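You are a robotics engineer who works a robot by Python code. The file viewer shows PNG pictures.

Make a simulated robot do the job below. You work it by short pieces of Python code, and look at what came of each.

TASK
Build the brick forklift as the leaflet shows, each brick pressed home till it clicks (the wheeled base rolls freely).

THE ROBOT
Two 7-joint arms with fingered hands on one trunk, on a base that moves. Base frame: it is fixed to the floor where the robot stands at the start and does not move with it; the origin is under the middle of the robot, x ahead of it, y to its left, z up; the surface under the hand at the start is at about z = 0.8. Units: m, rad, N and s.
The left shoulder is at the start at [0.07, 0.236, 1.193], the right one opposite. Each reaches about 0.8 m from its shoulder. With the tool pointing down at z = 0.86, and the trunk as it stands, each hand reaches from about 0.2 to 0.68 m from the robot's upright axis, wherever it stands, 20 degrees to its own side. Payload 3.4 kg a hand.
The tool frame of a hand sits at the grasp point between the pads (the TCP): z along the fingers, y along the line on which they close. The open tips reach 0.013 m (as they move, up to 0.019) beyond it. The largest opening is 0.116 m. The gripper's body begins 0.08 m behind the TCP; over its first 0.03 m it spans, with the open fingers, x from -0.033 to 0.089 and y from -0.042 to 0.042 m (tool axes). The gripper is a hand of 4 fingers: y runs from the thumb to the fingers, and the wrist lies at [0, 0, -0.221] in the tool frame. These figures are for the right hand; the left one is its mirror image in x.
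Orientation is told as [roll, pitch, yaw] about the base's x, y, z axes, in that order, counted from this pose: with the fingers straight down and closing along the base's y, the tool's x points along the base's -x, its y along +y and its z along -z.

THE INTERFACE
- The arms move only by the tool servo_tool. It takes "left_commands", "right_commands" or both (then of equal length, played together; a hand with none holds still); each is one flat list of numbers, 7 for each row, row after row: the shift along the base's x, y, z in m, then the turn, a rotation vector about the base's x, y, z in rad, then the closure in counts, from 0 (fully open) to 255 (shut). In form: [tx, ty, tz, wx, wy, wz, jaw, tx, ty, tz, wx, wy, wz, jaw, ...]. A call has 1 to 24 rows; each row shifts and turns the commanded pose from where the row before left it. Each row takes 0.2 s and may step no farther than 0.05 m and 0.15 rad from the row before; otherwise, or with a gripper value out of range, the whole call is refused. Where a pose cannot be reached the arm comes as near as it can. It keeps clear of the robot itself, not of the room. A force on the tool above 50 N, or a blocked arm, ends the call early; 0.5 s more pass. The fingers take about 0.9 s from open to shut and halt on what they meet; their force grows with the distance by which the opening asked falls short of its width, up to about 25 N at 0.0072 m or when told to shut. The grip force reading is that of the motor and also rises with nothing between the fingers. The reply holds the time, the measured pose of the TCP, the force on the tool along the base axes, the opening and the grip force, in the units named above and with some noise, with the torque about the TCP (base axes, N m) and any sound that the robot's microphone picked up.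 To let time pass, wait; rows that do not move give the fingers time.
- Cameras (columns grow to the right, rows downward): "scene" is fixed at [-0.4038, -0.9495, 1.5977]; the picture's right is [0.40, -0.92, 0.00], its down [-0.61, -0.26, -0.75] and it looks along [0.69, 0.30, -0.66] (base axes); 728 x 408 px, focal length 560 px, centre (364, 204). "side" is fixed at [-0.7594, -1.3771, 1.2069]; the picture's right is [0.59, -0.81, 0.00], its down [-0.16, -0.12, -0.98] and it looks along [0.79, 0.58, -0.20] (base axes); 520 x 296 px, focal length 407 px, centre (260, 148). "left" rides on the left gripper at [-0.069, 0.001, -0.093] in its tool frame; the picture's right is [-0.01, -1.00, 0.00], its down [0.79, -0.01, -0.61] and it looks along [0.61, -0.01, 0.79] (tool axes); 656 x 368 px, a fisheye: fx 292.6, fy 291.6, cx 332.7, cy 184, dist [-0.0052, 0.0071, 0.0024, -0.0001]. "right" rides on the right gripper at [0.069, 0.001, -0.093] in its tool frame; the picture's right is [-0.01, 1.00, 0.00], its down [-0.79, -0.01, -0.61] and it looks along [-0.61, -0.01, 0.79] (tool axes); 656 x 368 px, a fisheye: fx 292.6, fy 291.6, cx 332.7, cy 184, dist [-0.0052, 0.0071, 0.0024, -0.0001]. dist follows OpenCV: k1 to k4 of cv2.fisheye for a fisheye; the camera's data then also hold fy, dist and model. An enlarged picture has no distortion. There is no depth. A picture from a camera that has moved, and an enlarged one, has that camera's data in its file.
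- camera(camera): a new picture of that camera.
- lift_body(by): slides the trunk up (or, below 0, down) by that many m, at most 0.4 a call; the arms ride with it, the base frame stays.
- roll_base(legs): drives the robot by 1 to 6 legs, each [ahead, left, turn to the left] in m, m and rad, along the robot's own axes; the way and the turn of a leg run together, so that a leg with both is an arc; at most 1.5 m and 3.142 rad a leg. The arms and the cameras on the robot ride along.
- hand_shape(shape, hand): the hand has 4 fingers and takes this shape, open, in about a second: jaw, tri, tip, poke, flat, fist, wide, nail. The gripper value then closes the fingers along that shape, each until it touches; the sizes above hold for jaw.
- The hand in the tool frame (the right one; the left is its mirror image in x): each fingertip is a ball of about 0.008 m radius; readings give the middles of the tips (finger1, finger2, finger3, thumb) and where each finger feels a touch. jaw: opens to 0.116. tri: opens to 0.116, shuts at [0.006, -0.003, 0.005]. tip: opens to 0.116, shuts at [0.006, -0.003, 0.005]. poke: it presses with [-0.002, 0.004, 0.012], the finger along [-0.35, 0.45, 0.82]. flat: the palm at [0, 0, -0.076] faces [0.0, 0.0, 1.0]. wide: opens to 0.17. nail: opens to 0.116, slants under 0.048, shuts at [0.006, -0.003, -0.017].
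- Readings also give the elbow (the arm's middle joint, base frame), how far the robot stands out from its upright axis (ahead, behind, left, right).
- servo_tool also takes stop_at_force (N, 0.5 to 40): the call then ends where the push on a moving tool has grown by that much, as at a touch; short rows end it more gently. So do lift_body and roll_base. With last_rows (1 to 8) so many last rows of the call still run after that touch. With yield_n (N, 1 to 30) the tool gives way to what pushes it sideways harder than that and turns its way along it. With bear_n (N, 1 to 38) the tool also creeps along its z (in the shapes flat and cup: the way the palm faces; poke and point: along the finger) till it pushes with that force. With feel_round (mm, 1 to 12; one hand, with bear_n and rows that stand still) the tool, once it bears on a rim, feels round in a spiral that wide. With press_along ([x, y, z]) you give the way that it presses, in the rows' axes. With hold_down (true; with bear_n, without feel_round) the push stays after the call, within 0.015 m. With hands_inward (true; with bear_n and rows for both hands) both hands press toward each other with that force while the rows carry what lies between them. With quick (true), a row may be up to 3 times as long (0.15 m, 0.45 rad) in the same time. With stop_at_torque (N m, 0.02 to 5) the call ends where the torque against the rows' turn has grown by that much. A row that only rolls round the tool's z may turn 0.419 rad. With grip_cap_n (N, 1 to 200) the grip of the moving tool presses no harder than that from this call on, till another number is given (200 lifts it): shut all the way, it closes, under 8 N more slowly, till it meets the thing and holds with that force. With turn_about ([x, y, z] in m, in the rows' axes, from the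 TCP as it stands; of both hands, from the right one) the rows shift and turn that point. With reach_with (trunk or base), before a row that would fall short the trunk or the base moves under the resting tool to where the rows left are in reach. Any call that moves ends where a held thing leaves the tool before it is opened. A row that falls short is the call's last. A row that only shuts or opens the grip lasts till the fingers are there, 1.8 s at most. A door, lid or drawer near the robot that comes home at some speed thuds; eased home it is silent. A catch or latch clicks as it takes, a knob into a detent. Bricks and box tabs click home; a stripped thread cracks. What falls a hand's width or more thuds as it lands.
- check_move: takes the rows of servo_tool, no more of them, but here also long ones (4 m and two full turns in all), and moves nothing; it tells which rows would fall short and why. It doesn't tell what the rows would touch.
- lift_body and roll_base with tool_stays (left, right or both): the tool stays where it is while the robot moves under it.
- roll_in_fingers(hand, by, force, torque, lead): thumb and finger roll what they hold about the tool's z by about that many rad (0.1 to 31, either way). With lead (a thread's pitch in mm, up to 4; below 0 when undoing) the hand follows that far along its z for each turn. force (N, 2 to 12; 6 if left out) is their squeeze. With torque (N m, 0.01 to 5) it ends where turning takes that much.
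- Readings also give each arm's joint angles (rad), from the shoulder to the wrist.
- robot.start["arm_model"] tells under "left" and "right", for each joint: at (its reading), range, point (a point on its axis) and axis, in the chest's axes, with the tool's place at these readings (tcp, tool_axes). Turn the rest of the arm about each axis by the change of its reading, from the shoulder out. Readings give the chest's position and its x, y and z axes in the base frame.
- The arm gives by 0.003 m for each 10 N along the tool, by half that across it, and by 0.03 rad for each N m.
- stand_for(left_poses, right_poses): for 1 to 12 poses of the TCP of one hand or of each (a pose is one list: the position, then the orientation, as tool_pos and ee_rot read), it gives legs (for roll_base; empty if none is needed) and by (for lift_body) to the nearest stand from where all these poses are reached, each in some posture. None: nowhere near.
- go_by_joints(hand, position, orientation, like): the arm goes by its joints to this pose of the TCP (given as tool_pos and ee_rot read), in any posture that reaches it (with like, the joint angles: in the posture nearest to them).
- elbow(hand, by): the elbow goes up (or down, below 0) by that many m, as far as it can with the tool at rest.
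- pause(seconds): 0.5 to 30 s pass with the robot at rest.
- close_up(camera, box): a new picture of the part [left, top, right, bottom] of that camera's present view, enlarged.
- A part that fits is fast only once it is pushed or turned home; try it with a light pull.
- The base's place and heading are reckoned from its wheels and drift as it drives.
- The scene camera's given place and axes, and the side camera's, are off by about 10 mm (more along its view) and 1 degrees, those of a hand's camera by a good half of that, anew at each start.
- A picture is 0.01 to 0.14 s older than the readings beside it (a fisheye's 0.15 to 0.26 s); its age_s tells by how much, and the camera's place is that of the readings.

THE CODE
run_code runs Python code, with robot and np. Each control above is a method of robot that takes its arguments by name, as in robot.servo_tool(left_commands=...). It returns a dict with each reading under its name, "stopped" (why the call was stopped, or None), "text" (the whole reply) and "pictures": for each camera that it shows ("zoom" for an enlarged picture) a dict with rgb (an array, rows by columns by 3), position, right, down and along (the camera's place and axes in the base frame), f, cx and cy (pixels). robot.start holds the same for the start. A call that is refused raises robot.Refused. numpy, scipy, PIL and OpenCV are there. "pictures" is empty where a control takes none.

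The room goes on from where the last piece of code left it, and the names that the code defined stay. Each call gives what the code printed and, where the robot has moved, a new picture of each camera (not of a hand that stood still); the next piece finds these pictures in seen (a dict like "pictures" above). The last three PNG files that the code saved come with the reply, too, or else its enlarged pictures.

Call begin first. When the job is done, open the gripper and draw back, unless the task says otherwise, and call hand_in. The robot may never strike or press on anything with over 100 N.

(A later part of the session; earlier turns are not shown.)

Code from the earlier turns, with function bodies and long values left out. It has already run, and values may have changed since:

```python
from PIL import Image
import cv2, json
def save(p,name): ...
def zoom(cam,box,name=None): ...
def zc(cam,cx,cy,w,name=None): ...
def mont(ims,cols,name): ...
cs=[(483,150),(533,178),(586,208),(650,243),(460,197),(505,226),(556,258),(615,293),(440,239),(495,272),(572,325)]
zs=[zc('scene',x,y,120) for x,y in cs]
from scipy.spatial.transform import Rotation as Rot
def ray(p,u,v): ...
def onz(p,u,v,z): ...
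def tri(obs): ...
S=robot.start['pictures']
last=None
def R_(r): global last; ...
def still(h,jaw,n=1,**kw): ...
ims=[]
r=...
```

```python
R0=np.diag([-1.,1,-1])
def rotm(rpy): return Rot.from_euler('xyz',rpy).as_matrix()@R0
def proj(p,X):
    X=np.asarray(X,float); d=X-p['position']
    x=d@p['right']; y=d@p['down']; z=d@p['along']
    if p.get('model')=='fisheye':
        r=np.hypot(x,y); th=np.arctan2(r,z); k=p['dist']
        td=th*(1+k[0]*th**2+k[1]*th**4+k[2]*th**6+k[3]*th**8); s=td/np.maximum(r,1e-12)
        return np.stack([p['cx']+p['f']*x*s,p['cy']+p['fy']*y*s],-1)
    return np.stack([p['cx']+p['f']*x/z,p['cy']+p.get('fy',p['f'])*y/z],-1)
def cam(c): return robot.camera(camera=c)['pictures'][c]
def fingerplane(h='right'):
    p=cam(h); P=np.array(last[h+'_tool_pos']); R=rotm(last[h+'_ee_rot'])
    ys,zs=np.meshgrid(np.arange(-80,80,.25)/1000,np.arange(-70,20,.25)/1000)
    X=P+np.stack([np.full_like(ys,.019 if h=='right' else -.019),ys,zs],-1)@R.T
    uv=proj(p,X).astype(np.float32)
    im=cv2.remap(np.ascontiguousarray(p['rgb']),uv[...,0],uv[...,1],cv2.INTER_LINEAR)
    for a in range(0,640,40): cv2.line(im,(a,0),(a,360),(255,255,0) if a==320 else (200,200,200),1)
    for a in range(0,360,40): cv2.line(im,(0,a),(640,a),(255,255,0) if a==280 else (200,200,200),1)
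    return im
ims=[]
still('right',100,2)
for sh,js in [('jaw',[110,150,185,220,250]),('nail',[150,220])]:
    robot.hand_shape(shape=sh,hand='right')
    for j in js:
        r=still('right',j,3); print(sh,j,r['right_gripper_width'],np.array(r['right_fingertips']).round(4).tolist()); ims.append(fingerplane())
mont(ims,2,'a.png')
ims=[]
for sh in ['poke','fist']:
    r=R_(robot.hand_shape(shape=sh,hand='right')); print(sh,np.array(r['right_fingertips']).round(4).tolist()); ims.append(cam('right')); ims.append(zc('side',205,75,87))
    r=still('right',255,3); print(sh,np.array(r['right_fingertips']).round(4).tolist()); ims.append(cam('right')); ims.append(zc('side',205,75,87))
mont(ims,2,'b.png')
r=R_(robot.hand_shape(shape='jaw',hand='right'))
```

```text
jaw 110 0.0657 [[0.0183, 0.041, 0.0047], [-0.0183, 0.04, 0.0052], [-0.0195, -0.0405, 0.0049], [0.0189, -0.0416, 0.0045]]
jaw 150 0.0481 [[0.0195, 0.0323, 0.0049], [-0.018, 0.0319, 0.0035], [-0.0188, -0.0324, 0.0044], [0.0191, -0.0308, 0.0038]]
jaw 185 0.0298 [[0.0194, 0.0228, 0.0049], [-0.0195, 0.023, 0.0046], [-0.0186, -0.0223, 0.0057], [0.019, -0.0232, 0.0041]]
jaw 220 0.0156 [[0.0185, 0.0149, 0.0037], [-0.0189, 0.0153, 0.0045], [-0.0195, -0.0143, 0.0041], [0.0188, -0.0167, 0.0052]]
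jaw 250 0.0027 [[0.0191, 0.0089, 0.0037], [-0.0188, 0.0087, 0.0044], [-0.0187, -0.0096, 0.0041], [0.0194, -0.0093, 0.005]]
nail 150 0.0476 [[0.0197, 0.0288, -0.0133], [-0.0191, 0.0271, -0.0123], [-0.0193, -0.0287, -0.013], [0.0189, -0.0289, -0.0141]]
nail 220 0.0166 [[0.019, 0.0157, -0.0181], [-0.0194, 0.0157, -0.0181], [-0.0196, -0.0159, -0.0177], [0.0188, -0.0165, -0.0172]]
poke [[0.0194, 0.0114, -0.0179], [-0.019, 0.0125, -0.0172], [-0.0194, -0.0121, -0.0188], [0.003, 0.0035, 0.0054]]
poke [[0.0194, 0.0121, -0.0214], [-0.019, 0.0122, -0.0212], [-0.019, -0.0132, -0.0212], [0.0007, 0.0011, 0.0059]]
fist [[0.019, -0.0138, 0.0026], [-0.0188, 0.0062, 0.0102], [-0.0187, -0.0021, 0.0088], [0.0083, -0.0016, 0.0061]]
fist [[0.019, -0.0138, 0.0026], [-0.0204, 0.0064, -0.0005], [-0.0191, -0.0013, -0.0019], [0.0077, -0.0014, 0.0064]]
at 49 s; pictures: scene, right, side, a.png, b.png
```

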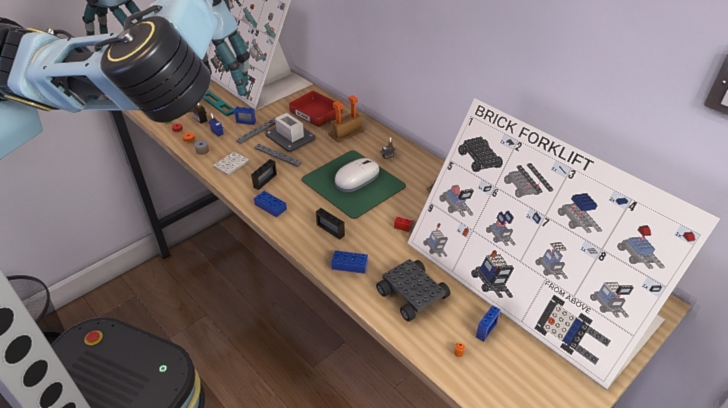

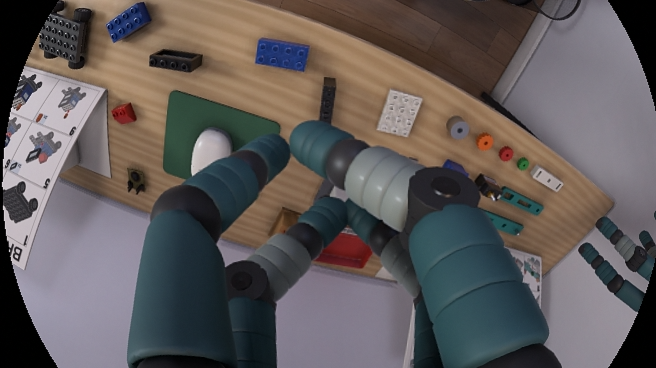

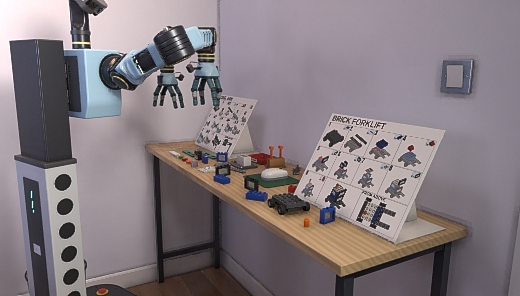

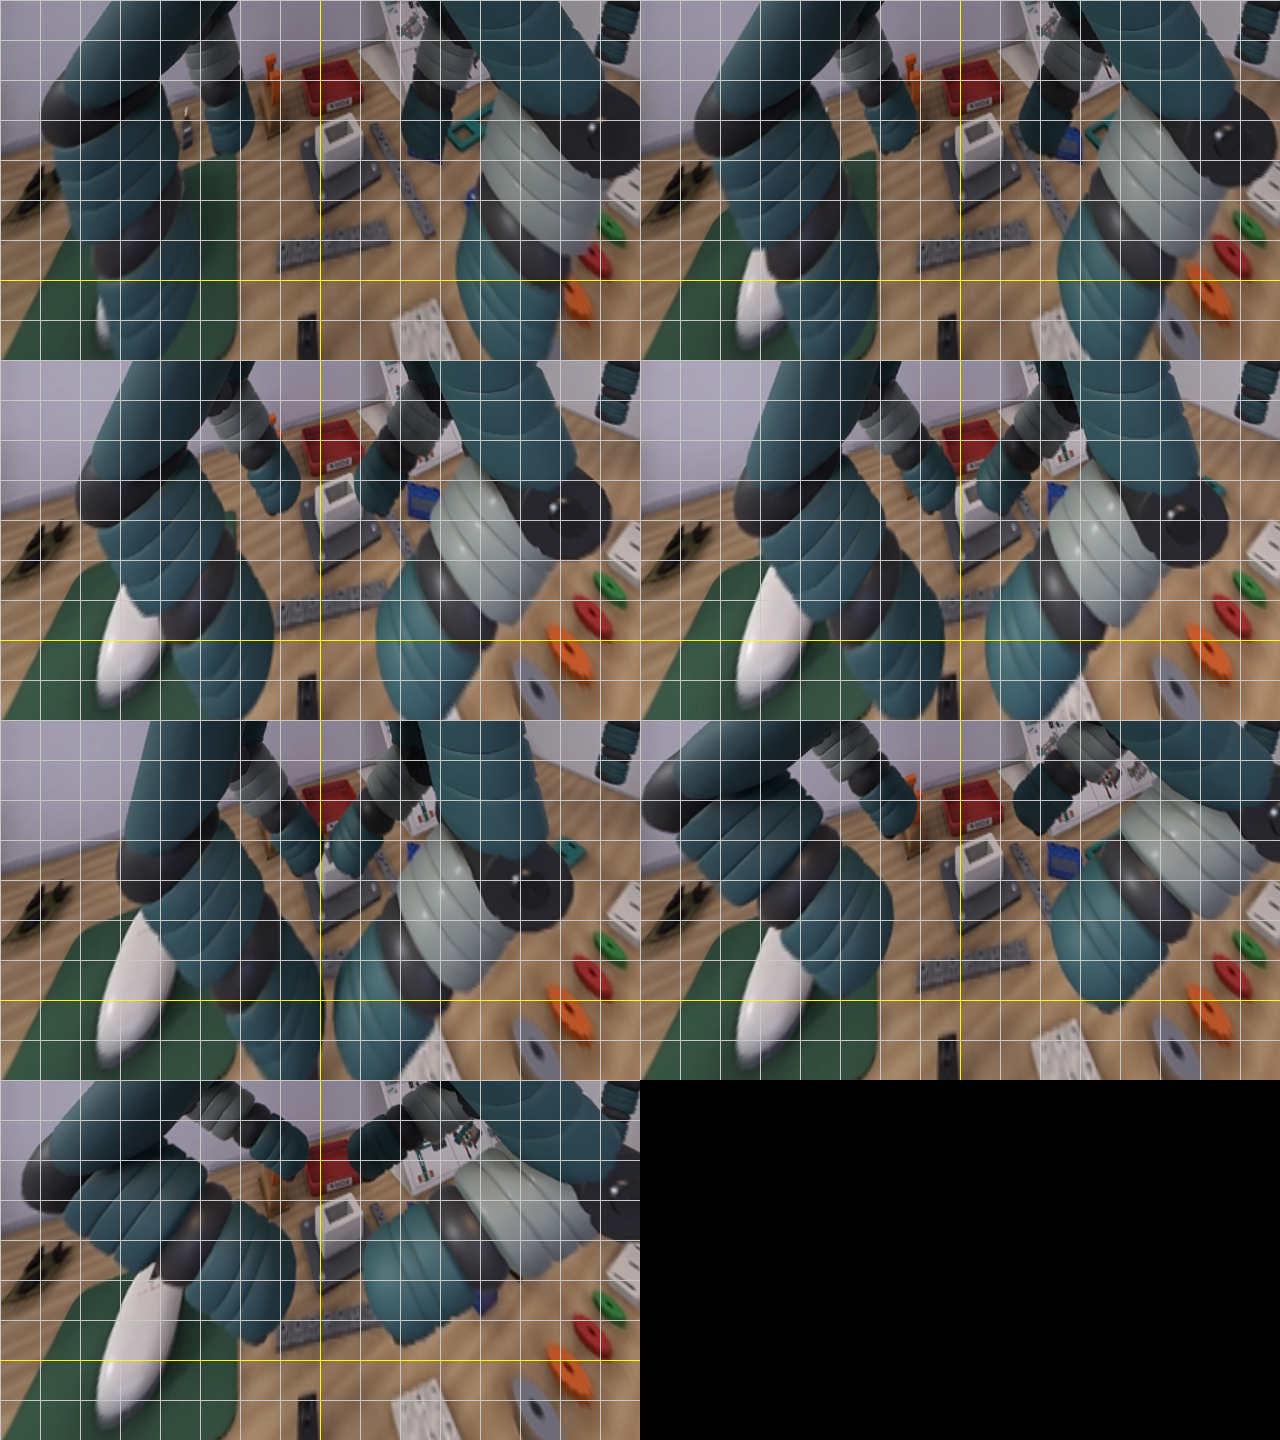

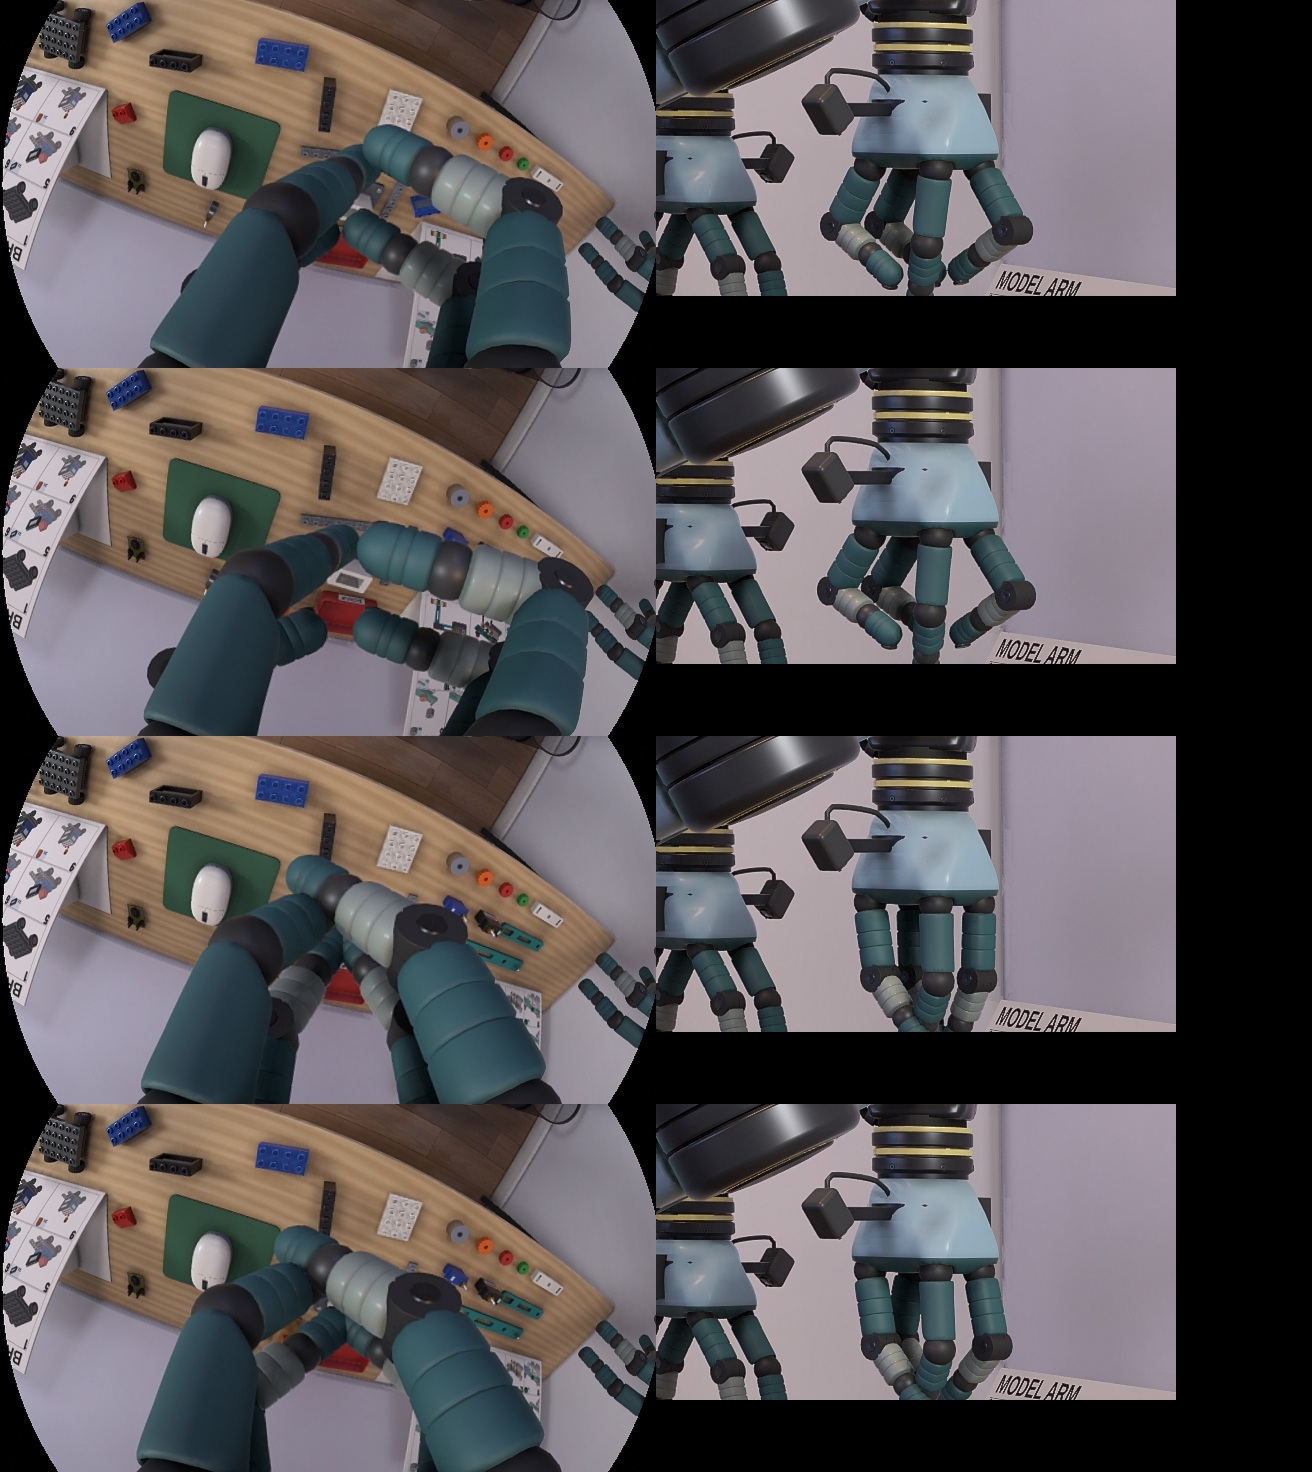

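```python
print(last['text'])
r=still('right',0,5); print(r['text'])
```

```text
t: 49.3
left_tool_pos: [0.4104, -0.0352, 1.0541]
left_ee_rot: [0.001, 0.002, 0.0]
left_wrist_force: [1.2, 0.0, -0.2]
left_moment: [-0.03, 0.03, 0.01]
left_gripper_width: 0.1159
left_finger_force: 0.0
left_shape: jaw
left_fingertips: [[-0.0189, 0.0662, 0.0044], [0.0198, 0.0658, 0.006], [0.0196, -0.0661, 0.0047], [-0.019, -0.0653, 0.0047]]
left_joint angles: [1.635, 0.183, -1.389, 1.62, -1.497, 1.761, -0.122]
left_elbow: [0.3436, 0.2557, 1.2173]
right_tool_pos: [0.3047, -0.3614, 1.0933]
right_ee_rot: [0.003, 0.002, -0.001]
right_wrist_force: [-0.5, 0.2, -0.7]
right_moment: [0.0, 0.0, 0.03]
right_gripper_width: 0.1151
right_finger_force: 0.0
right_shape: jaw
right_fingertips: [[0.0196, 0.0519, 0.0092], [-0.0196, 0.0501, 0.0087], [-0.0193, -0.0474, 0.0096], [0.0159, -0.0578, 0.0085]]
right_joint angles: [0.763, 1.909, -0.408, 2.295, -1.133, 1.684, 2.128]
right_elbow: [0.0335, -0.4982, 1.2693]
trunk travel left (down, up): [-0.7, 0.24]
robot x, y, heading: [0.0004, -0.0012, 0.002]
stands out: [0.506, 0.263, 0.315, 0.573]
chest position: [0.0026, -0.0023, 1.1942]
chest axes: [[1.0, 0.0, -0.002], [0.0, 1.0, 0.0015], [0.002, -0.0015, 1.0]]
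t: 50.4
left_tool_pos: [0.4104, -0.0351, 1.0541]
left_ee_rot: [0.001, 0.002, 0.0]
left_wrist_force: [-0.6, -0.5, 0.3]
left_mean force: [0.32, 0.08, -0.1]
left_moment: [-0.01, 0.01, -0.04]
left_gripper_width: 0.1159
left_finger_force: 0.0
left_shape: jaw
left_fingertips: [[-0.0189, 0.0662, 0.0044], [0.0198, 0.0658, 0.006], [0.0196, -0.0661, 0.0047], [-0.019, -0.0653, 0.0047]]
left_joint angles: [1.635, 0.183, -1.389, 1.62, -1.497, 1.761, -0.122]
left_elbow: [0.3436, 0.2557, 1.2173]
right_tool_pos: [0.3047, -0.3614, 1.0933]
right_ee_rot: [0.003, 0.002, 0.001]
right_wrist_force: [0.4, -0.3, 0.5]
right_mean force: [-0.03, -0.03, -0.33]
right_moment: [0.0, -0.02, -0.02]
right_gripper_width: 0.1155
right_finger_force: 0.0
right_shape: jaw
right_fingertips: [[0.0185, 0.0651, 0.0046], [-0.0189, 0.0661, 0.0055], [-0.0192, -0.0656, 0.0048], [0.0187, -0.0659, 0.004]]
right_joint angles: [0.763, 1.909, -0.408, 2.295, -1.133, 1.684, 2.128]
right_elbow: [0.0335, -0.4982, 1.2693]
right joints allow a turn about the tool's z of: [1.222, -5.061]
trunk travel left (down, up): [-0.7, 0.24]
robot x, y, heading: [0.0004, -0.0012, 0.002]
stands out: [0.506, 0.263, 0.315, 0.573]
chest position: [0.0026, -0.0023, 1.1942]
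chest axes: [[1.0, 0.0, -0.002], [0.0, 1.0, 0.0015], [0.002, -0.0015, 1.0]]
at 50 s; pictures: scene, side
```

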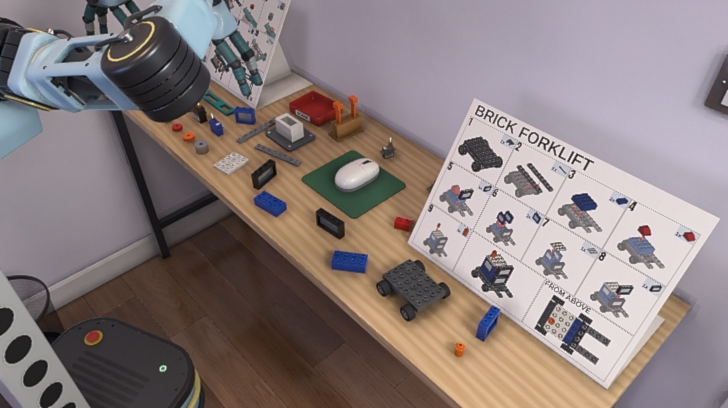

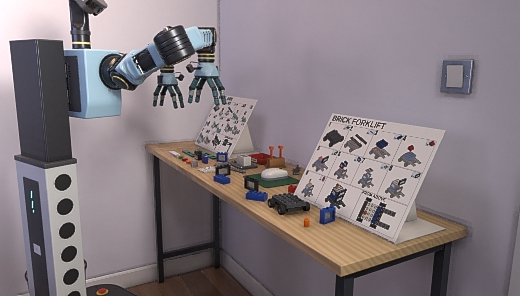

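```python
for uv in [(207,5),(190,90),(178,170),(172,250)]: print('wall',onz(S['left'],*uv,0.0))
print('chassis',[onz(S['left'],*uv,0.28) for uv in [(322,68),(262,90),(383,95)]])
print('desk corner',onz(S['right'],614,202,.8),onz(S['right'],490,97,.8))
JAW={'left':0,'right':0}
def pose(h,r=None):
    r=r or last
    return np.array(r[h+'_tool_pos'],float),rotm(r[h+'_ee_rot'])
def Rz(a): return Rot.from_rotvec([0,0,a]).as_matrix()
def Rd(yaw): return Rz(yaw)@R0
def rpy(R): return Rot.from_matrix(R@R0.T).as_euler('xyz')
def rows_to(h,P,R=None,jaw=None,step=0.03,rstep=0.12,nmin=1):
    p,Rc=pose(h); d=np.asarray(P,float)-p if P is not None else np.zeros(3)
    w=Rot.from_matrix(R@Rc.T).as_rotvec() if R is not None else np.zeros(3)
    n=int(max(nmin,np.ceil(np.linalg.norm(d)/step),np.ceil(np.linalg.norm(w)/rstep)))
    j=JAW[h] if jaw is None else jaw
    return [[*(d/n),*(w/n),j] for _ in range(n)]
def extra(r):
    out=[]
    for l in r['text'].split('\n'):
        k=l.split(':')[0]
        if k in('t','trunk travel left (down, up)','robot x, y, heading','stands out','chest position','chest axes') or 'joints allow' in k: continue
        if any(k==h+'_'+s for h in('left','right') for s in('tool_pos','ee_rot','wrist_force','mean force','moment','gripper_width','finger_force','shape','fingertips','joint angles','elbow')): continue
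        out.append(l)
    return ' | '.join(out)
def run(h,rows,**kw):
    for i in range(0,len(rows),24):
        r=R_(robot.servo_tool(**{h+'_commands':[float(x) for row in rows[i:i+24] for x in row]},**kw))
        JAW[h]=rows[min(i+23,len(rows)-1)][6]
        e=extra(r)
        if e: print('  >',e)
        if r['stopped']: print('  STOPPED',r['stopped']); break
    return r
def goto(h,P,R=None,jaw=None,step=0.03,rstep=0.12,**kw):
    r=run(h,rows_to(h,P,R,jaw,step,rstep),**kw); return r
def rel(h,d,w=(0,0,0),jaw=None,step=0.03,n=None,**kw):
    d=np.asarray(d,float); w=np.asarray(w,float)
    n=n or int(max(1,np.ceil(np.linalg.norm(d)/step),np.ceil(np.linalg.norm(w)/0.12)))
    return run(h,[[*(d/n),*(w/n),JAW[h] if jaw is None else jaw]]*n,**kw)
def chk(h,P,R=None):
    rows=rows_to(h,P,R,step=0.05,rstep=0.15)
    if len(rows)>24:
        t=np.sum(rows,0); rows=[[*(t[:6]/24),JAW[h]]]*24
    r=robot.check_move(**{h+'_commands':[float(x) for row in rows for x in row]}); return r['text']
def st(h):
    r=last
    print(h,'P',np.array(r[h+'_tool_pos']),'rpy',np.array(r[h+'_ee_rot']),'F',r.get(h+'_mean force',r[h+'_wrist_force']),'M',r[h+'_moment'],'w',r[h+'_gripper_width'],'gf',r[h+'_finger_force'])
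print(chk('left',[0.36,0.10,1.10]))
print(chk('right',[0.40,-0.33,0.93]))
```

```text
wall [0.4757 0.4521 0.    ]
wall [0.1182 0.5856 0.    ]
wall [-0.3089  0.7694  0.    ]
wall [-0.9852  1.0735  0.    ]
chassis [array([ 0.2554, -0.0049,  0.28  ]), array([0.1882, 0.1839, 0.28  ]), array([ 0.1718, -0.1949,  0.28  ])]
desk corner [0.5941 0.3771 0.8   ] [ 0.3646 -0.1263  0.8   ]
every row is in reach
left fingertips at the last pose, as now bent (base frame): [[0.377, 0.167, 1.095], [0.339, 0.167, 1.095], [0.339, 0.035, 1.095], [0.377, 0.035, 1.095]]
every row is in reach
right fingertips at the last pose, as now bent (base frame): [[0.38, -0.266, 0.925], [0.418, -0.265, 0.925], [0.418, -0.397, 0.925], [0.38, -0.397, 0.926]]
at 50 s; pictures: scene, side
```

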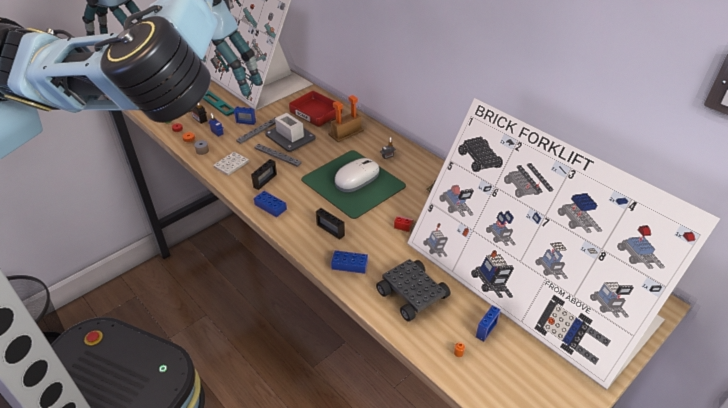

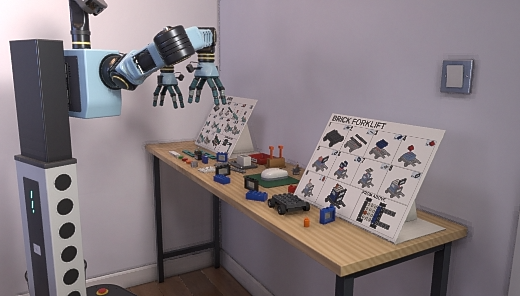

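```python
goto('left',[0.36,0.12,1.12]); st('left')
goto('right',[0.39,-0.29,0.93],Rd(0)); st('right')
z=zc('right',333,110,260,'a.png'); print({k:v for k,v in z.items() if k!='rgb'},z['rgb'].shape)
```

```text
left P [0.3604 0.1209 1.1185] rpy [-0.001  0.     0.   ] F [0.3, -0.1, -0.6] M [-0.02, 0.04, -0.01] w 0.1159 gf 0.1
right P [ 0.3894 -0.2913  0.9311] rpy [ 0.    -0.004  0.001] F [-0.2, 0.9, -0.3] M [-0.01, 0.0, 0.01] w 0.1155 gf 0.1
{'position': array([ 0.3186, -0.2902,  1.0228]), 'right': array([ 0.0089,  1.    , -0.0015]), 'down': array([ 0.7939, -0.0062,  0.6079]), 'along': array([ 0.6079, -0.0066, -0.794 ]), 'f': 623.2, 'cx': 327.0, 'cy': 515.1, 'age_s': 0.246} (656, 656, 3)
at 55 s; pictures: scene, right, left, side, a.png
```

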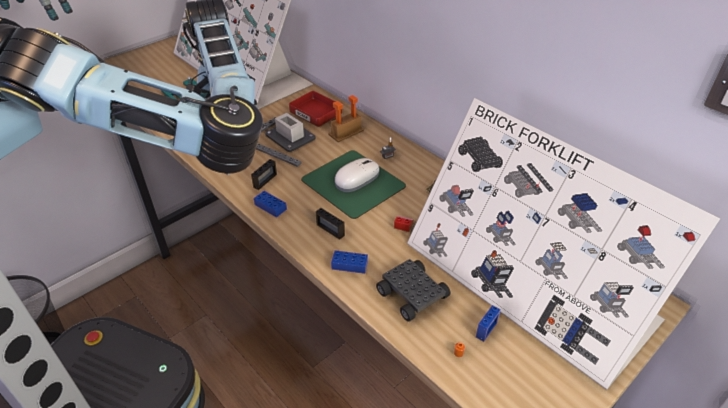

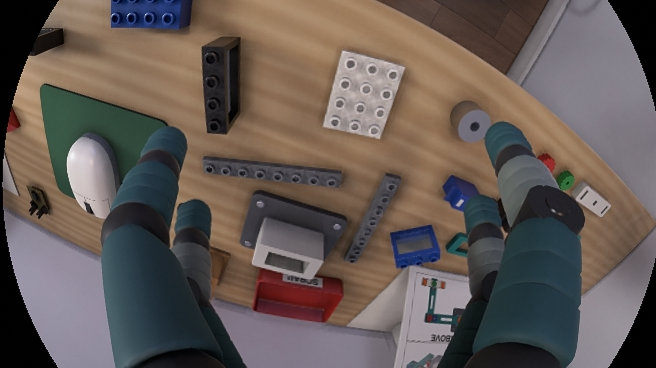

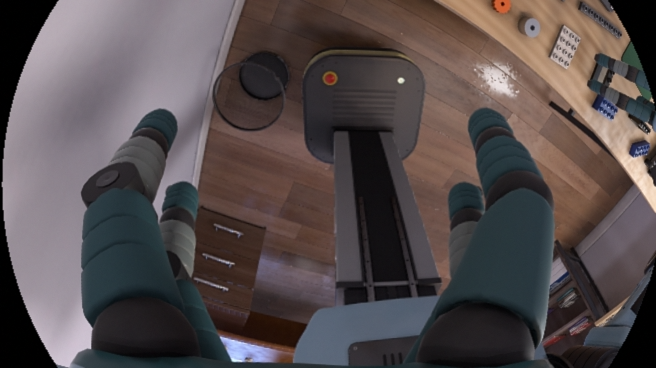

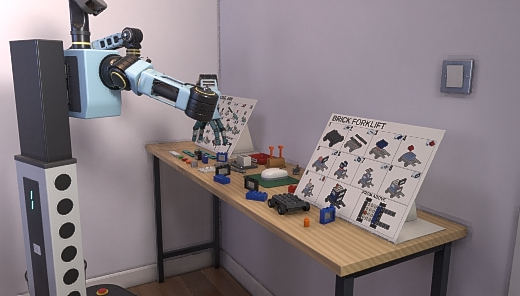

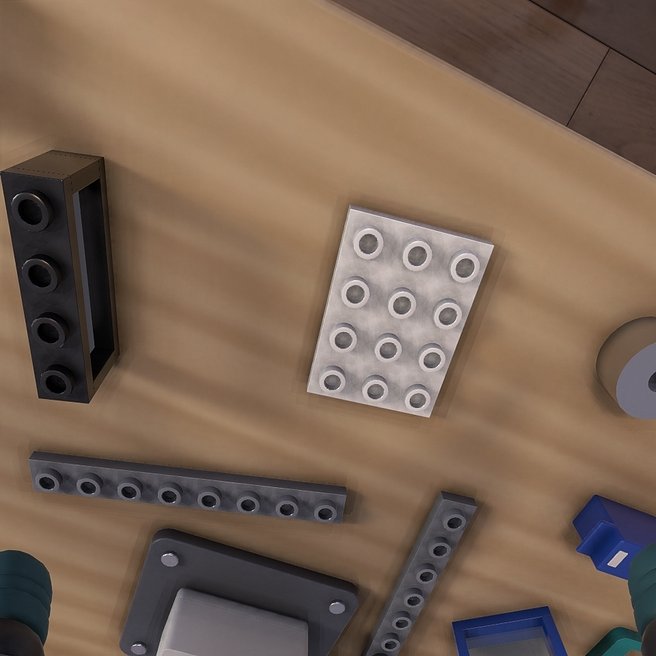

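```python
import pickle
def look(c,X,w,name=None):
    # enlarged picture centred on world point X
    p=cam(c); uv=proj(p,X); W,H={'scene':(728,408),'side':(520,296)}.get(c,(656,368))
    hh=w if c in('left','right') else w*H/W
    l=min(max(uv[0]-w/2,0),W-w); t=min(max(uv[1]-hh/2,0),H-hh)
    z=zoom(c,[round(l),round(t),round(l+w),round(t+hh)],name); z['cam']=c
    return z
print(onz(z,391,315,0.81))
Wp=np.array([0.42,-0.265,0.81])
def viewpose(X,yaw,dist=0.2,tilt=(0,0),off=(0,0),h='right'):
    R=Rz(yaw)@Rot.from_rotvec([tilt[0],tilt[1],0]).as_matrix()@R0
    sx=1 if h=='right' else -1
    c=np.array([sx*.069,0,-.093]); d=np.array([-sx*.38,0,.925])+np.array([off[0],off[1],0]); d/=np.linalg.norm(d)
    return X-R@(c+d*dist),R
CAL=[]
for yaw,dist,tilt,off in [(0,.2,(0,0),(0,0)),(0.7,.2,(0,0),(0,0)),(1.2,.21,(0,0),(0,.1)),(0.5,.24,(0.3,0),(0.1,-.2)),(0,.2,(0,.3),(0,0)),(0,.22,(-.3,0),(0,0.2)),(-.7,.2,(0,0),(0,0)),(-1.4,.2,(0,0),(0,0)),(-2.0,.22,(0,0),(0.1,0)),(-.8,.3,(0,-.2),(-.1,0)),(0,.19,(0,0),(0.15,-.2))]:
    P,R=viewpose(Wp,yaw,dist,tilt,off)
    t=chk('right',P,R)
    print(yaw,P,t.split('\n')[0])
    if not t.startswith('every') or P[2]<0.885: continue
    goto('right',P,R); R_(robot.pause(seconds=0.6))
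    z=look('right',Wp,170); z['tool']=pose('right'); z['raw']=cam('right'); CAL.append(z); st('right')
mont([cv2.resize(c['rgb'],(400,400)) for c in CAL],4,'a.png')
```

```text
[ 0.3947 -0.2691  0.81  ]
0 [ 0.413 -0.265  0.902] every row is in reach
right P [ 0.4115 -0.2641  0.9016] rpy [0.001 0.003 0.   ] F [0.2, -0.01, 0.27] M [-0.03, 0.0, 0.0] w 0.1155 gf 0.0
0.7 [ 0.4146 -0.2695  0.902 ] every row is in reach
right P [ 0.4157 -0.2699  0.9033] rpy [-0.004  0.001  0.696] F [0.22, -0.24, 0.09] M [-0.02, -0.04, 0.01] w 0.1155 gf 0.1
1.2 [ 0.4357 -0.2823  0.9103] every row is in reach
right P [ 0.4361 -0.2843  0.9096] rpy [ 0.001 -0.006  1.203] F [-0.02, 0.23, 0.01] M [-0.01, 0.0, 0.02] w 0.1155 gf 0.1
0.5 [ 0.4172 -0.258   0.9504] every row is in reach
right P [ 0.4187 -0.2562  0.9495] rpy [0.304 0.002 0.499] F [0.51, 0.11, -0.04] M [0.05, -0.02, -0.02] w 0.1155 gf 0.1
0 [ 0.4405 -0.265   0.9   ] every row is in reach
right P [ 0.439  -0.2647  0.9003] rpy [-0.003  0.302  0.004] F [-0.17, 0.04, -0.33] M [-0.03, 0.02, 0.0] w 0.1155 gf 0.1
0 [ 0.407  -0.2747  0.9245] every row is in reach
right P [ 0.4069 -0.2755  0.9237] rpy [-0.299 -0.001 -0.006] F [0.2, -0.03, -0.07] M [-0.01, -0.04, 0.0] w 0.1155 gf 0.0
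-0.7 [ 0.4146 -0.2605  0.902 ] every row is in reach
right P [ 0.4146 -0.2596  0.9023] rpy [-0.003  0.001 -0.699] F [0.05, -0.27, -0.27] M [-0.03, 0.02, 0.03] w 0.1155 gf 0.0
-1.4 [ 0.4188 -0.2581  0.902 ] right hand would fall short: row 2, 3, 4, 5 (row 2: joint 6, 7 at its end (1 is at the shoulder); short by 0.001 m and 0.14 rad; another posture of the arm reaches the last pose; with reach_with the robot looks for a place from which the rows are in reach)
-2.0 [ 0.4178 -0.2698  0.9276] right hand would fall short: row 1, 2, 3, 4, 5, 6, 7, 8, 9 (row 1: joint 6, 7 at its end (1 is at the shoulder); short by 0.002 m and 0.052 rad; another posture of the arm reaches the last pose; with reach_with the robot looks for a place from which the rows are in reach)
-0.8 [ 0.3488 -0.1917  0.9661] right hand would fall short: row 1, 2, 3 (row 1: joint 6, 7 at its end (1 is at the shoulder); short by 0.021 m and 0.035 rad; another posture of the arm reaches the last pose; with reach_with the robot looks for a place from which the rows are in reach)
0 [ 0.4441 -0.226   0.8975] every row is in reach
right P [ 0.4437 -0.2268  0.8962] rpy [0.    0.002 0.001] F [-0.07, -0.13, -0.05] M [0.02, -0.03, -0.01] w 0.1155 gf 0.1
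at 73 s; pictures: scene, right, side, a.png
```

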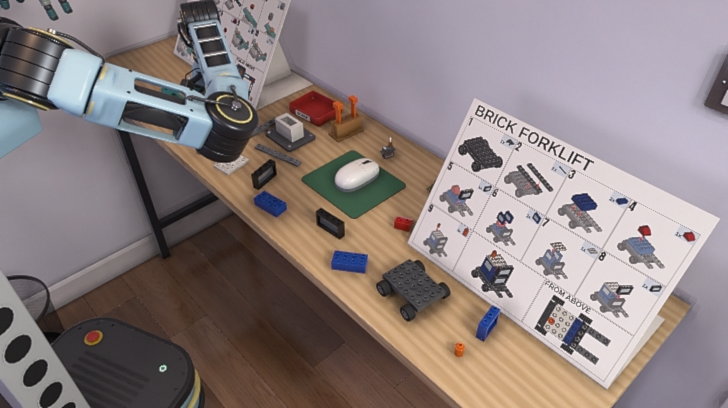

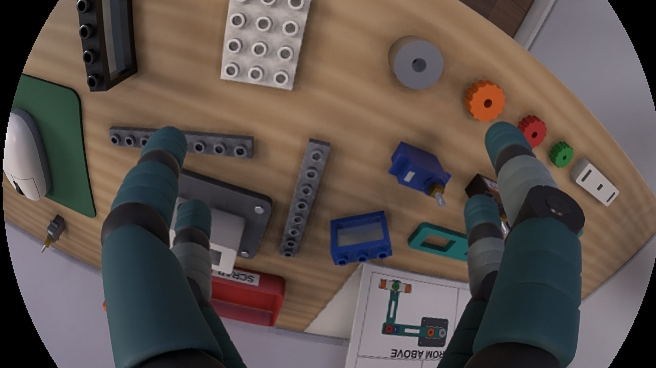

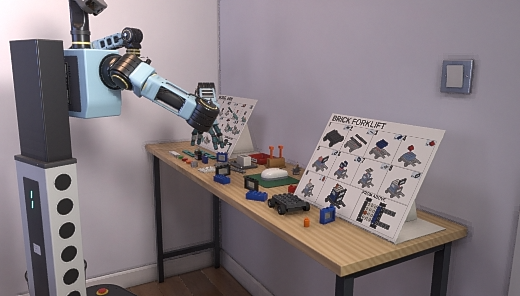

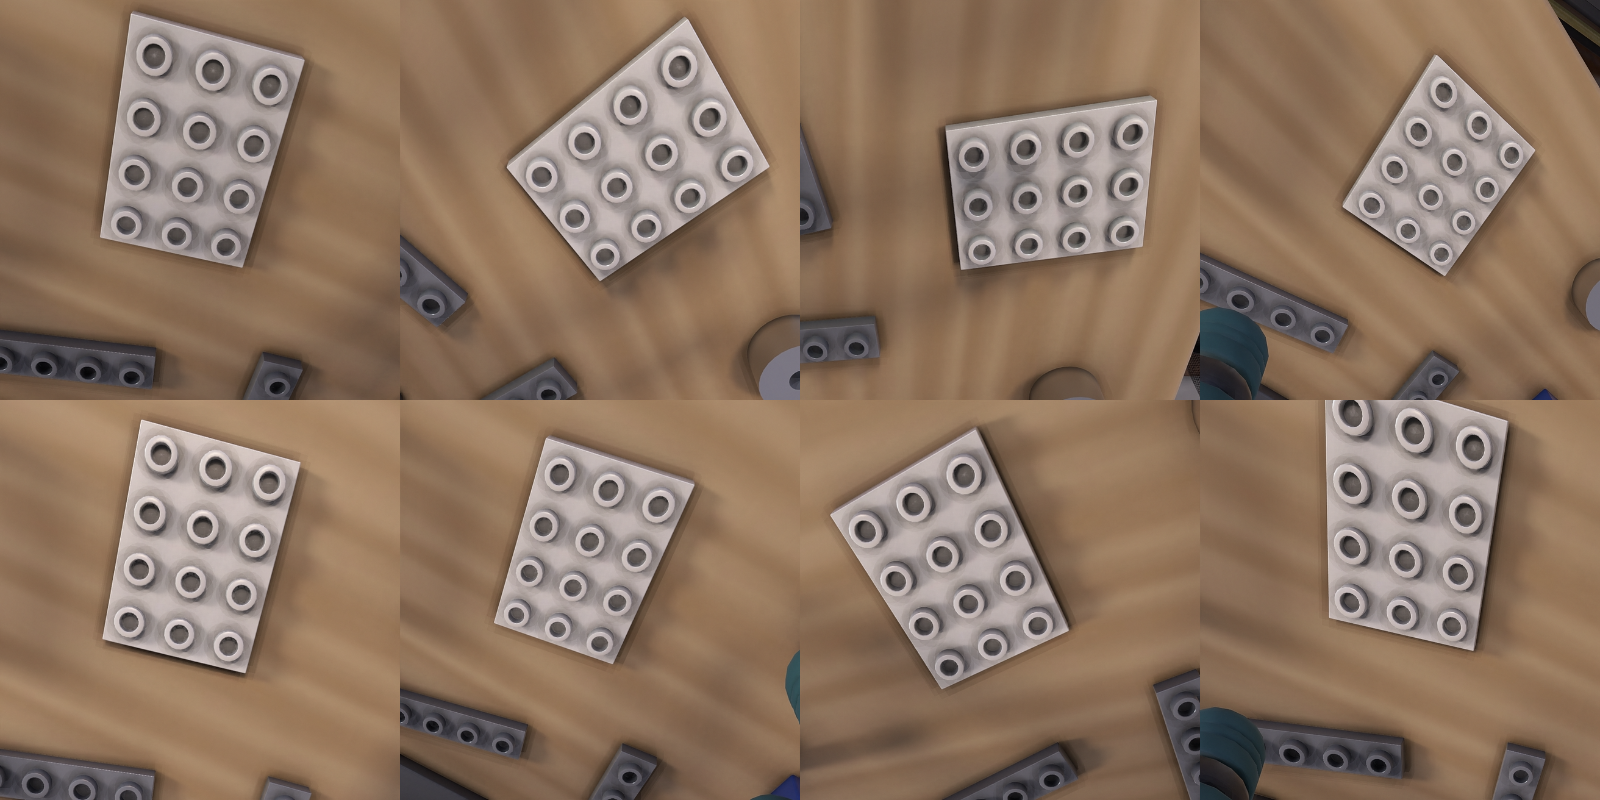

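```python
LIB=r'''
from scipy.optimize import least_squares
from scipy.ndimage import map_coordinates, gaussian_filter
G=dict(p=0.016,ro=0.0048,ri=0.0032,hs=0.0034,gap=0.0001,hp=0.0064)
HE={'right':np.zeros(6),'left':np.zeros(6),'scene':np.zeros(6),'side':np.zeros(6)}
def corr(p,he=None):
    he=HE[p['cam']] if he is None else he
    C=np.stack([p['right'],p['down'],p['along']],1); U,_,Vt=np.linalg.svd(C); C=U@Vt
    q=dict(p); C2=C@Rot.from_rotvec(he[:3]).as_matrix()
    q['position']=p['position']+C@he[3:6]; q['right'],q['down'],q['along']=C2.T
    return q
def T_(x):
    T=np.eye(4); T[:3,3]=x[:3]; T[:3,:3]=Rot.from_euler('xyz',x[3:6]).as_matrix(); return T
def x_(T): return np.r_[T[:3,3],Rot.from_matrix(T[:3,:3]).as_euler('xyz')]
def TT(P,R): T=np.eye(4); T[:3,:3]=R; T[:3,3]=P; return T
def ap(T,X): return np.asarray(X)@T[:3,:3].T+T[:3,3]
inv=np.linalg.inv
class Part:
    def __init__(s,nx,ny,nh,kind='box',bottom=True):
        p=G['p']; h=nh*G['hp']; g=G['gap']; s.h=h; s.nx=nx; s.ny=ny
        a=nx*p/2-g; b=ny*p/2-g; X=[];Tn=[];K=[]
        s.boxes=[]; s.cyl=[]
        def line(A,B,k=0):
            A=np.array(A);B=np.array(B); L=np.linalg.norm(B-A); n=max(2,int(L/0.002))
            for t in (np.arange(n)+.5)/n*(1-0.002/L)+0.001/L: X.append(A+t*(B-A)); Tn.append((B-A)/L); K.append(k)
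        def circ(c,r,n,k):
            for t in np.arange(n)*2*np.pi/n: X.append(np.array(c)+r*np.array([np.cos(t),np.sin(t),0])); Tn.append([-np.sin(t),np.cos(t),0]); K.append(k)
        studs=[((i-(nx-1)/2)*p,(j-(ny-1)/2)*p) for i in range(nx) for j in range(ny)]
        if kind=='box':
            cs=[(-a,-b),(a,-b),(a,b),(-a,b)]
            for i in range(4):
                c,d=cs[i],cs[(i+1)%4]
                line([*c,h],[*d,h]); line([*c,0],[*c,h])
                if bottom: line([*c,0],[*d,0],3)
            s.boxes.append((np.array([-a,-b,0]),np.array([a,b,h])))
        if kind=='slope':  # high side at -x
            studs=[q for q in studs if q[0]<0]; l=G.get('lip',0.0034)
            prof=[(-a,0),(-a,h),(0,h),(a,l),(a,0)]
            for i in range(5):
                c,d=prof[i],prof[(i+1)%5]
                for y in(-b,b): line([c[0],y,c[1]],[d[0],y,d[1]],3 if i==4 else 0)
                line([c[0],-b,c[1]],[c[0],b,c[1]],3 if c[1]==0 else 0)
            s.boxes.append((np.array([-a,-b,0]),np.array([0,b,h])))
            for t in np.linspace(0.1,1,8): s.boxes.append((np.array([0,-b,0]),np.array([a*t,b,h+(l-h)*t])))
        if kind=='round':
            circ([0,0,h],a,32,0); circ([0,0,G.get('foot',0.003)],a,32,3); s.cyl.append((np.array([0,0.]),a,0,h))
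        for q in studs:
            circ([*q,h+G['hs']],G['ro'],16,1); circ([*q,h+G['hs']],G['ri'],12,2)
            s.cyl.append((np.array(q),G['ro'],h,h+G['hs']))
        s.studs=np.array([[*q,h+G['hs']] for q in studs])
        s.X=np.array(X); s.T=np.array(Tn,float); s.K=np.array(K)
def blocked(part,T,C,Xw,eps=0.00025):
    Ti=inv(T); c=ap(Ti,C); X=ap(Ti,Xw); d=c-X; out=np.zeros(len(X),bool)
    d=np.where(np.abs(d)<1e-9,1e-9,d)
    for lo,hi in part.boxes:
        t1=(lo+eps-X)/d; t2=(hi-eps-X)/d
        tn=np.minimum(t1,t2).max(1); tf=np.maximum(t1,t2).min(1); out|=(tf>np.maximum(tn,0))&(tn<1)
    for q,r,z0,z1 in part.cyl:
        o=X[:,:2]-q; A=(d[:,:2]**2).sum(1); B=(o*d[:,:2]).sum(1); Cc=(o**2).sum(1)-(r-eps)**2; D=B*B-A*Cc
        sq=np.sqrt(np.maximum(D,0)); ta=(-B-sq)/A; tb=(-B+sq)/A
        u1=(z0-X[:,2])/d[:,2]; u2=(z1-eps-X[:,2])/d[:,2]
        tn=np.maximum(ta,np.minimum(u1,u2)); tf=np.minimum(tb,np.maximum(u1,u2)); out|=(D>0)&(tf>np.maximum(tn,0))&(tn<1)
    return out
def capblock(caps,C,X):
    out=np.zeros(len(X),bool); d=C-X; L=np.linalg.norm(d,axis=1); d=d/L[:,None]
    for A,B,r in caps:
        for t in np.linspace(0,1,max(2,int(np.linalg.norm(B-A)/0.003))):
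            q=A+t*(B-A)-X; s=np.clip((q*d).sum(1),0,L); out|=np.linalg.norm(q-s[:,None]*d,axis=1)<r
    return out
def fingercaps(h,r):
    P,R=pose(h,r); caps=[]
    for t in np.array(r[h+'_fingertips']):
        sg=np.sign(t[1]) or 1; b=np.array([t[0],sg*0.030,-0.087]); D=np.linalg.norm(t-b); l1,l2=0.056,0.052
        D=min(D,l1+l2-1e-4); a=(l1*l1-l2*l2+D*D)/(2*D); hh=np.sqrt(max(l1*l1-a*a,0)); e=(t-b)/np.linalg.norm(t-b)
        n=np.array([0,e[2],-e[1]])*sg; k=b+a*e+hh*n
        caps+= [(P+R@t,P+R@k,0.0105),(P+R@k,P+R@b,0.013)]
    return caps
def prep(p):
    if 'lin' not in p:
        im=np.sqrt(np.asarray(p['rgb'],float)/255)*255
        p['lin']=gaussian_filter(im,(0.9,0.9,0))
    return p
def visible(q,part,T,occ,kinds=None):
    Xw=ap(T,part.X); v=~blocked(part,T,q['position'],Xw)
    for o,To in occ: v&=~blocked(o,To,q['position'],Xw,eps=0.00025)
    if q.get('caps'): v&=~capblock(q['caps'],q['position'],Xw)
    uv=proj(q,Xw); H,W=q['rgb'].shape[:2]
    v&=(uv[:,0]>3)&(uv[:,0]<W-4)&(uv[:,1]>3)&(uv[:,1]<H-4)&((Xw-q['position'])@q['along']>0.01)
    if kinds is not None: v&=np.isin(part.K,kinds)
    return v
def normals(q,part,T,v):
    Xw=ap(T,part.X[v]); uv=proj(q,Xw); t=proj(q,Xw+1e-4*part.T[v]@T[:3,:3].T)-uv
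    t/=np.linalg.norm(t,axis=1)[:,None]+1e-12
    sc=q['f']/np.maximum((Xw-q['position'])@q['along'],0.01)
    return uv,np.stack([-t[:,1],t[:,0]],1),sc
def sample(im,u):
    return np.stack([map_coordinates(im[...,c],[u[...,1]-.5,u[...,0]-.5],order=1,mode='nearest') for c in range(3)],-1)
def measure(q,part,T,occ,rng,kinds=None,thr=1.5):
    v=visible(q,part,T,occ,kinds); idx=np.where(v)[0]
    if len(idx)==0: return idx,np.zeros((0,2)),np.zeros((0,2)),np.zeros(0)
    uv,n,sc=normals(q,part,T,v); R=max(2.0,np.median(sc)*rng); s=np.arange(-np.ceil(R)-1,np.ceil(R)+1.01,.5)
    t=np.stack([n[:,1],-n[:,0]],1)
    I=sum(sample(q['lin'],uv[:,None]+s[None,:,None]*n[:,None]+k*t[:,None]) for k in(-1,0,1))/3
    g=np.linalg.norm(I[:,2:]-I[:,:-2],axis=2); s=s[1:-1]
    pk=np.zeros_like(g,bool); pk[:,1:-1]=(g[:,1:-1]>=g[:,2:])&(g[:,1:-1]>g[:,:-2])
    sco=np.sqrt(g)*pk*np.exp(-.5*(s/(0.7*R))**2); k=np.clip(sco.argmax(1),1,len(s)-2); ii=np.arange(len(k))
    a,b,c=g[ii,k-1],g[ii,k],g[ii,k+1]; off=s[k]+.5*np.clip(.5*(a-c)/np.minimum(a-2*b+c,-1e-9),-1,1)
    ok=(b>thr)&(sco.max(1)>0); w=np.sqrt(np.minimum(b/10,1))
    return idx[ok],(uv+off[:,None]*n)[ok],n[ok],w[ok]
def solve(fun,x0,rngs=(0.0015,0.001,0.0007,0.0005,0.0004),prior=None,kinds=None,scale=None):
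    # fun(x)-> list of (picture, part, T, occluders)
    x=np.array(x0,float)
    for rng in rngs:
        M=[measure(q,pt,T,oc,rng,kinds) for q,pt,T,oc in fun(x)]
        def res(x):
            o=[((proj(q,ap(T,pt.X[i]))-u)*n).sum(1)*w for (q,pt,T,oc),(i,u,n,w) in zip(fun(x),M)]
            return np.concatenate(o+([prior(x)] if prior else []))
        s=least_squares(res,x,loss='soft_l1' if rng>0.0009 else 'cauchy',f_scale=0.8,x_scale='jac',diff_step=None,max_nfev=25); x=s.x
    r=res(x); J=s.jac
    try: sd=np.sqrt(np.diag(inv(J.T@J)))*1.0
    except Exception: sd=x*0+9
    return x,dict(n=len(r),med=float(np.median(np.abs(r))),inl=float((np.abs(r)<1).mean()),sd=sd)
def score(q,part,T,v,sig):
    key='g%d'%round(sig*2)
    if key not in q['cache']:
        im=gaussian_filter(q['lin'],(0.5,0.5,0)); gx=np.gradient(im,axis=1); gy=np.gradient(im,axis=0)
        a=(gx*gx).sum(2); b=(gx*gy).sum(2); c=(gy*gy).sum(2); m=np.sqrt(a+c)+1e-6; k=np.minimum(m/5,1)**2/m**2
        q['cache'][key]=np.stack([gaussian_filter(t*k,sig) for t in((a-c),2*b,a+c)],-1)
    uv,n,sc=normals(q,part,T,v); g=q['cache'][key]; H,W=g.shape[:2]
    s=g[np.clip(uv[:,1].astype(int),0,H-1),np.clip(uv[:,0].astype(int),0,W-1)]
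    return (s[:,0]*(n[:,0]**2-n[:,1]**2)+s[:,1]*2*n[:,0]*n[:,1]+0.3*s[:,2]).sum()
def search(qs,part,x0,occ=(),dxy=0.006,dyaw=0.1,step=0.001,ystep=0.03):
    best=None; x0=np.array(x0,float); vs=[visible(q,part,T_(x0),occ) for q in qs]
    for q in qs: q.setdefault('cache',{})
    sg=[max(1,q['f']/np.linalg.norm(x0[:3]-q['position'])*step*0.5) for q in qs]
    for a in (np.arange(-dyaw,dyaw+1e-6,ystep) if dyaw else [0]):
        T=T_(x0+[0,0,0,0,0,a])
        for dx in np.arange(-dxy,dxy+1e-6,step):
            for dy in np.arange(-dxy,dxy+1e-6,step):
                T2=T.copy(); T2[0,3]+=dx; T2[1,3]+=dy
                s=sum(score(q,part,T2,v,g) for q,v,g in zip(qs,vs,sg) if v.any())
                if best is None or s>best[0]: best=(s,x0+[dx,dy,0,0,0,a])
    return best[1]
def draw(q,items,up=1,occ=True,gain=1.0):
    im=np.asarray(q['rgb']).astype(np.uint8)
    if gain!=1: im=(255*(im/255.)**(1/gain)).astype(np.uint8)
    im=cv2.resize(im,None,fx=up,fy=up,interpolation=cv2.INTER_CUBIC) if up!=1 else im.copy()
    cols=[(0,255,0),(255,0,255),(255,255,0),(0,255,255),(255,80,0)]
    for k,(pt,T) in enumerate(items):
        v=visible(q,pt,T,[o for j,o in enumerate(items) if j!=k] if occ else [])
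        for u in proj(q,ap(T,pt.X[v]))*up-.5: cv2.circle(im,(int(round(u[0]*16)),int(round(u[1]*16))),14,cols[k%5],-1,cv2.LINE_AA,4)
    return im
'''
open('lib.py','w').write(LIB); exec(LIB)
clk=[[(153,55),(270,86),(225,246),(125,224)],[(280,67),(337,164),(205,256),(141,176)],[(331,133),(324,233),(181,250),(173,156)],[(243,92),(311,155),(241,253),(171,205)],[(161,54),(269,83),(229,246),(128,222)],[(159,74),(258,106),(199,243),(116,214)],[(64,130),(163,74),(238,225),(149,267)],[(150,11),(273,47),(251,226),(149,202)]]
clk=np.array(clk)*656/400
L=np.array([[-1.5,-1,0],[-1.5,1,0],[1.5,1,0],[1.5,-1,0]])
def res(x):
    T=T_([x[0],x[1],x[2],0,0,x[3]]); X=ap(T,L*x[4])
    return np.concatenate([(proj(corr(c,x[5:11]),X)-k).ravel() for c,k in zip(CAL,clk)])
s=least_squares(res,[.4,-.27,.81,-.2,.016,0,0,0,0,0,0],x_scale='jac'); print(s.x,np.abs(s.fun).mean()); print(s.fun.reshape(8,4,2).mean(1))
x0=s.x
```

```text
[ 0.3997 -0.2678  0.8104 -0.2559  0.0161 -0.0343 -0.0096  0.0123 -0.0004 -0.0082  0.0039] 2.0423489252118276
[[ 1.5386 -2.571 ]
 [ 2.293  -3.1032]
 [-1.0343  0.4413]
 [-1.8424  1.0414]
 [-1.4734 -2.5487]
 [ 1.2054  5.401 ]
 [-0.8605 -0.9851]
 [-0.2605  2.889 ]]
at 73 s; pictures: none, as the robot has not moved
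```

```python
HE['right']=x0[5:11].copy()
white=Part(4,3,1)
for c in CAL: prep(c)
PV=[]
for c,k in zip(CAL,clk):
    q=corr(c)
    xx=least_squares(lambda x:(proj(q,ap(T_(x),L*.016+[0,0,.0098]))-k).ravel(),[.4,-.268,.80,0,0,-.256]).x
    x,i=solve(lambda x:[(q,white,T_(x),[])],xx,rngs=(0.0008,0.0006,0.0005)); PV.append(x); print(x,i['n'],i['med'],i['inl'])
keys=['ro','ri','hs','gap','hp']
def fun(x):
    G.update(dict(zip(keys,x[:5]))); pt=Part(4,3,1)
    return [(corr(c),pt,T_(x[5+6*j:11+6*j]),[]) for j,c in enumerate(CAL)]
n0=len(white.X)
x,i=solve(fun,np.r_[[G[k] for k in keys],np.ravel(PV)],rngs=(0.0008,0.0006,0.0005)); print(x[:5]*1000,i['med'],i['inl']); PV=x[5:].reshape(-1,6); print(PV)
white=Part(4,3,1)
mont([draw(corr(CAL[j]),[(white,T_(PV[j]))]) for j in(1,2,4,6)],2,'a.png')
```

```text
[ 0.4009 -0.2678  0.7996  0.0073 -0.0413 -0.2566] 475 0.5658840751527259 0.6610526315789473
[ 0.4007 -0.2674  0.8004  0.0212 -0.0214 -0.257 ] 484 0.5652521788660633 0.6384297520661157
[ 0.3994 -0.267   0.8001  0.0277 -0.0168 -0.258 ] 507 0.5731902739972762 0.6844181459566075
[ 0.3998 -0.2668  0.7994  0.01   -0.0216 -0.2631] 483 0.5140810333023604 0.7142857142857143
[ 0.4004 -0.2675  0.8     0.001  -0.0317 -0.2512] 448 0.5207164966951856 0.6651785714285714
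[ 0.4003 -0.2683  0.7969  0.0061 -0.0327 -0.2456] 475 0.5598240960529846 0.68
[ 0.4004 -0.2681  0.8002 -0.0131 -0.0222 -0.2561] 506 0.5862824880078074 0.66600790513834
[ 0.3998 -0.2675  0.8001  0.0034 -0.0309 -0.2588] 464 0.6443043584400971 0.5775862068965517
Traceback (most recent call last):
  File "code11", line 15, in <module>
    x,i=solve(fun,np.r_[[G[k] for k in keys],np.ravel(PV)],rngs=(0.0008,0.0006,0.0005)); print(x[:5]*1000,i['med'],i['inl']); PV=x[5:].reshape(-1,6); print(PV)
        ~~~~~^^^^^^^^^^^^^^^^^^^^^^^^^^^^^^^^^^^^^^^^^^^^^^^^^^^^^^^^^^^^^^^^^^^^^^^^^^
IndexError: index 560 is out of bounds for axis 0 with size 560
at 73 s; pictures: none, as the robot has not moved
```

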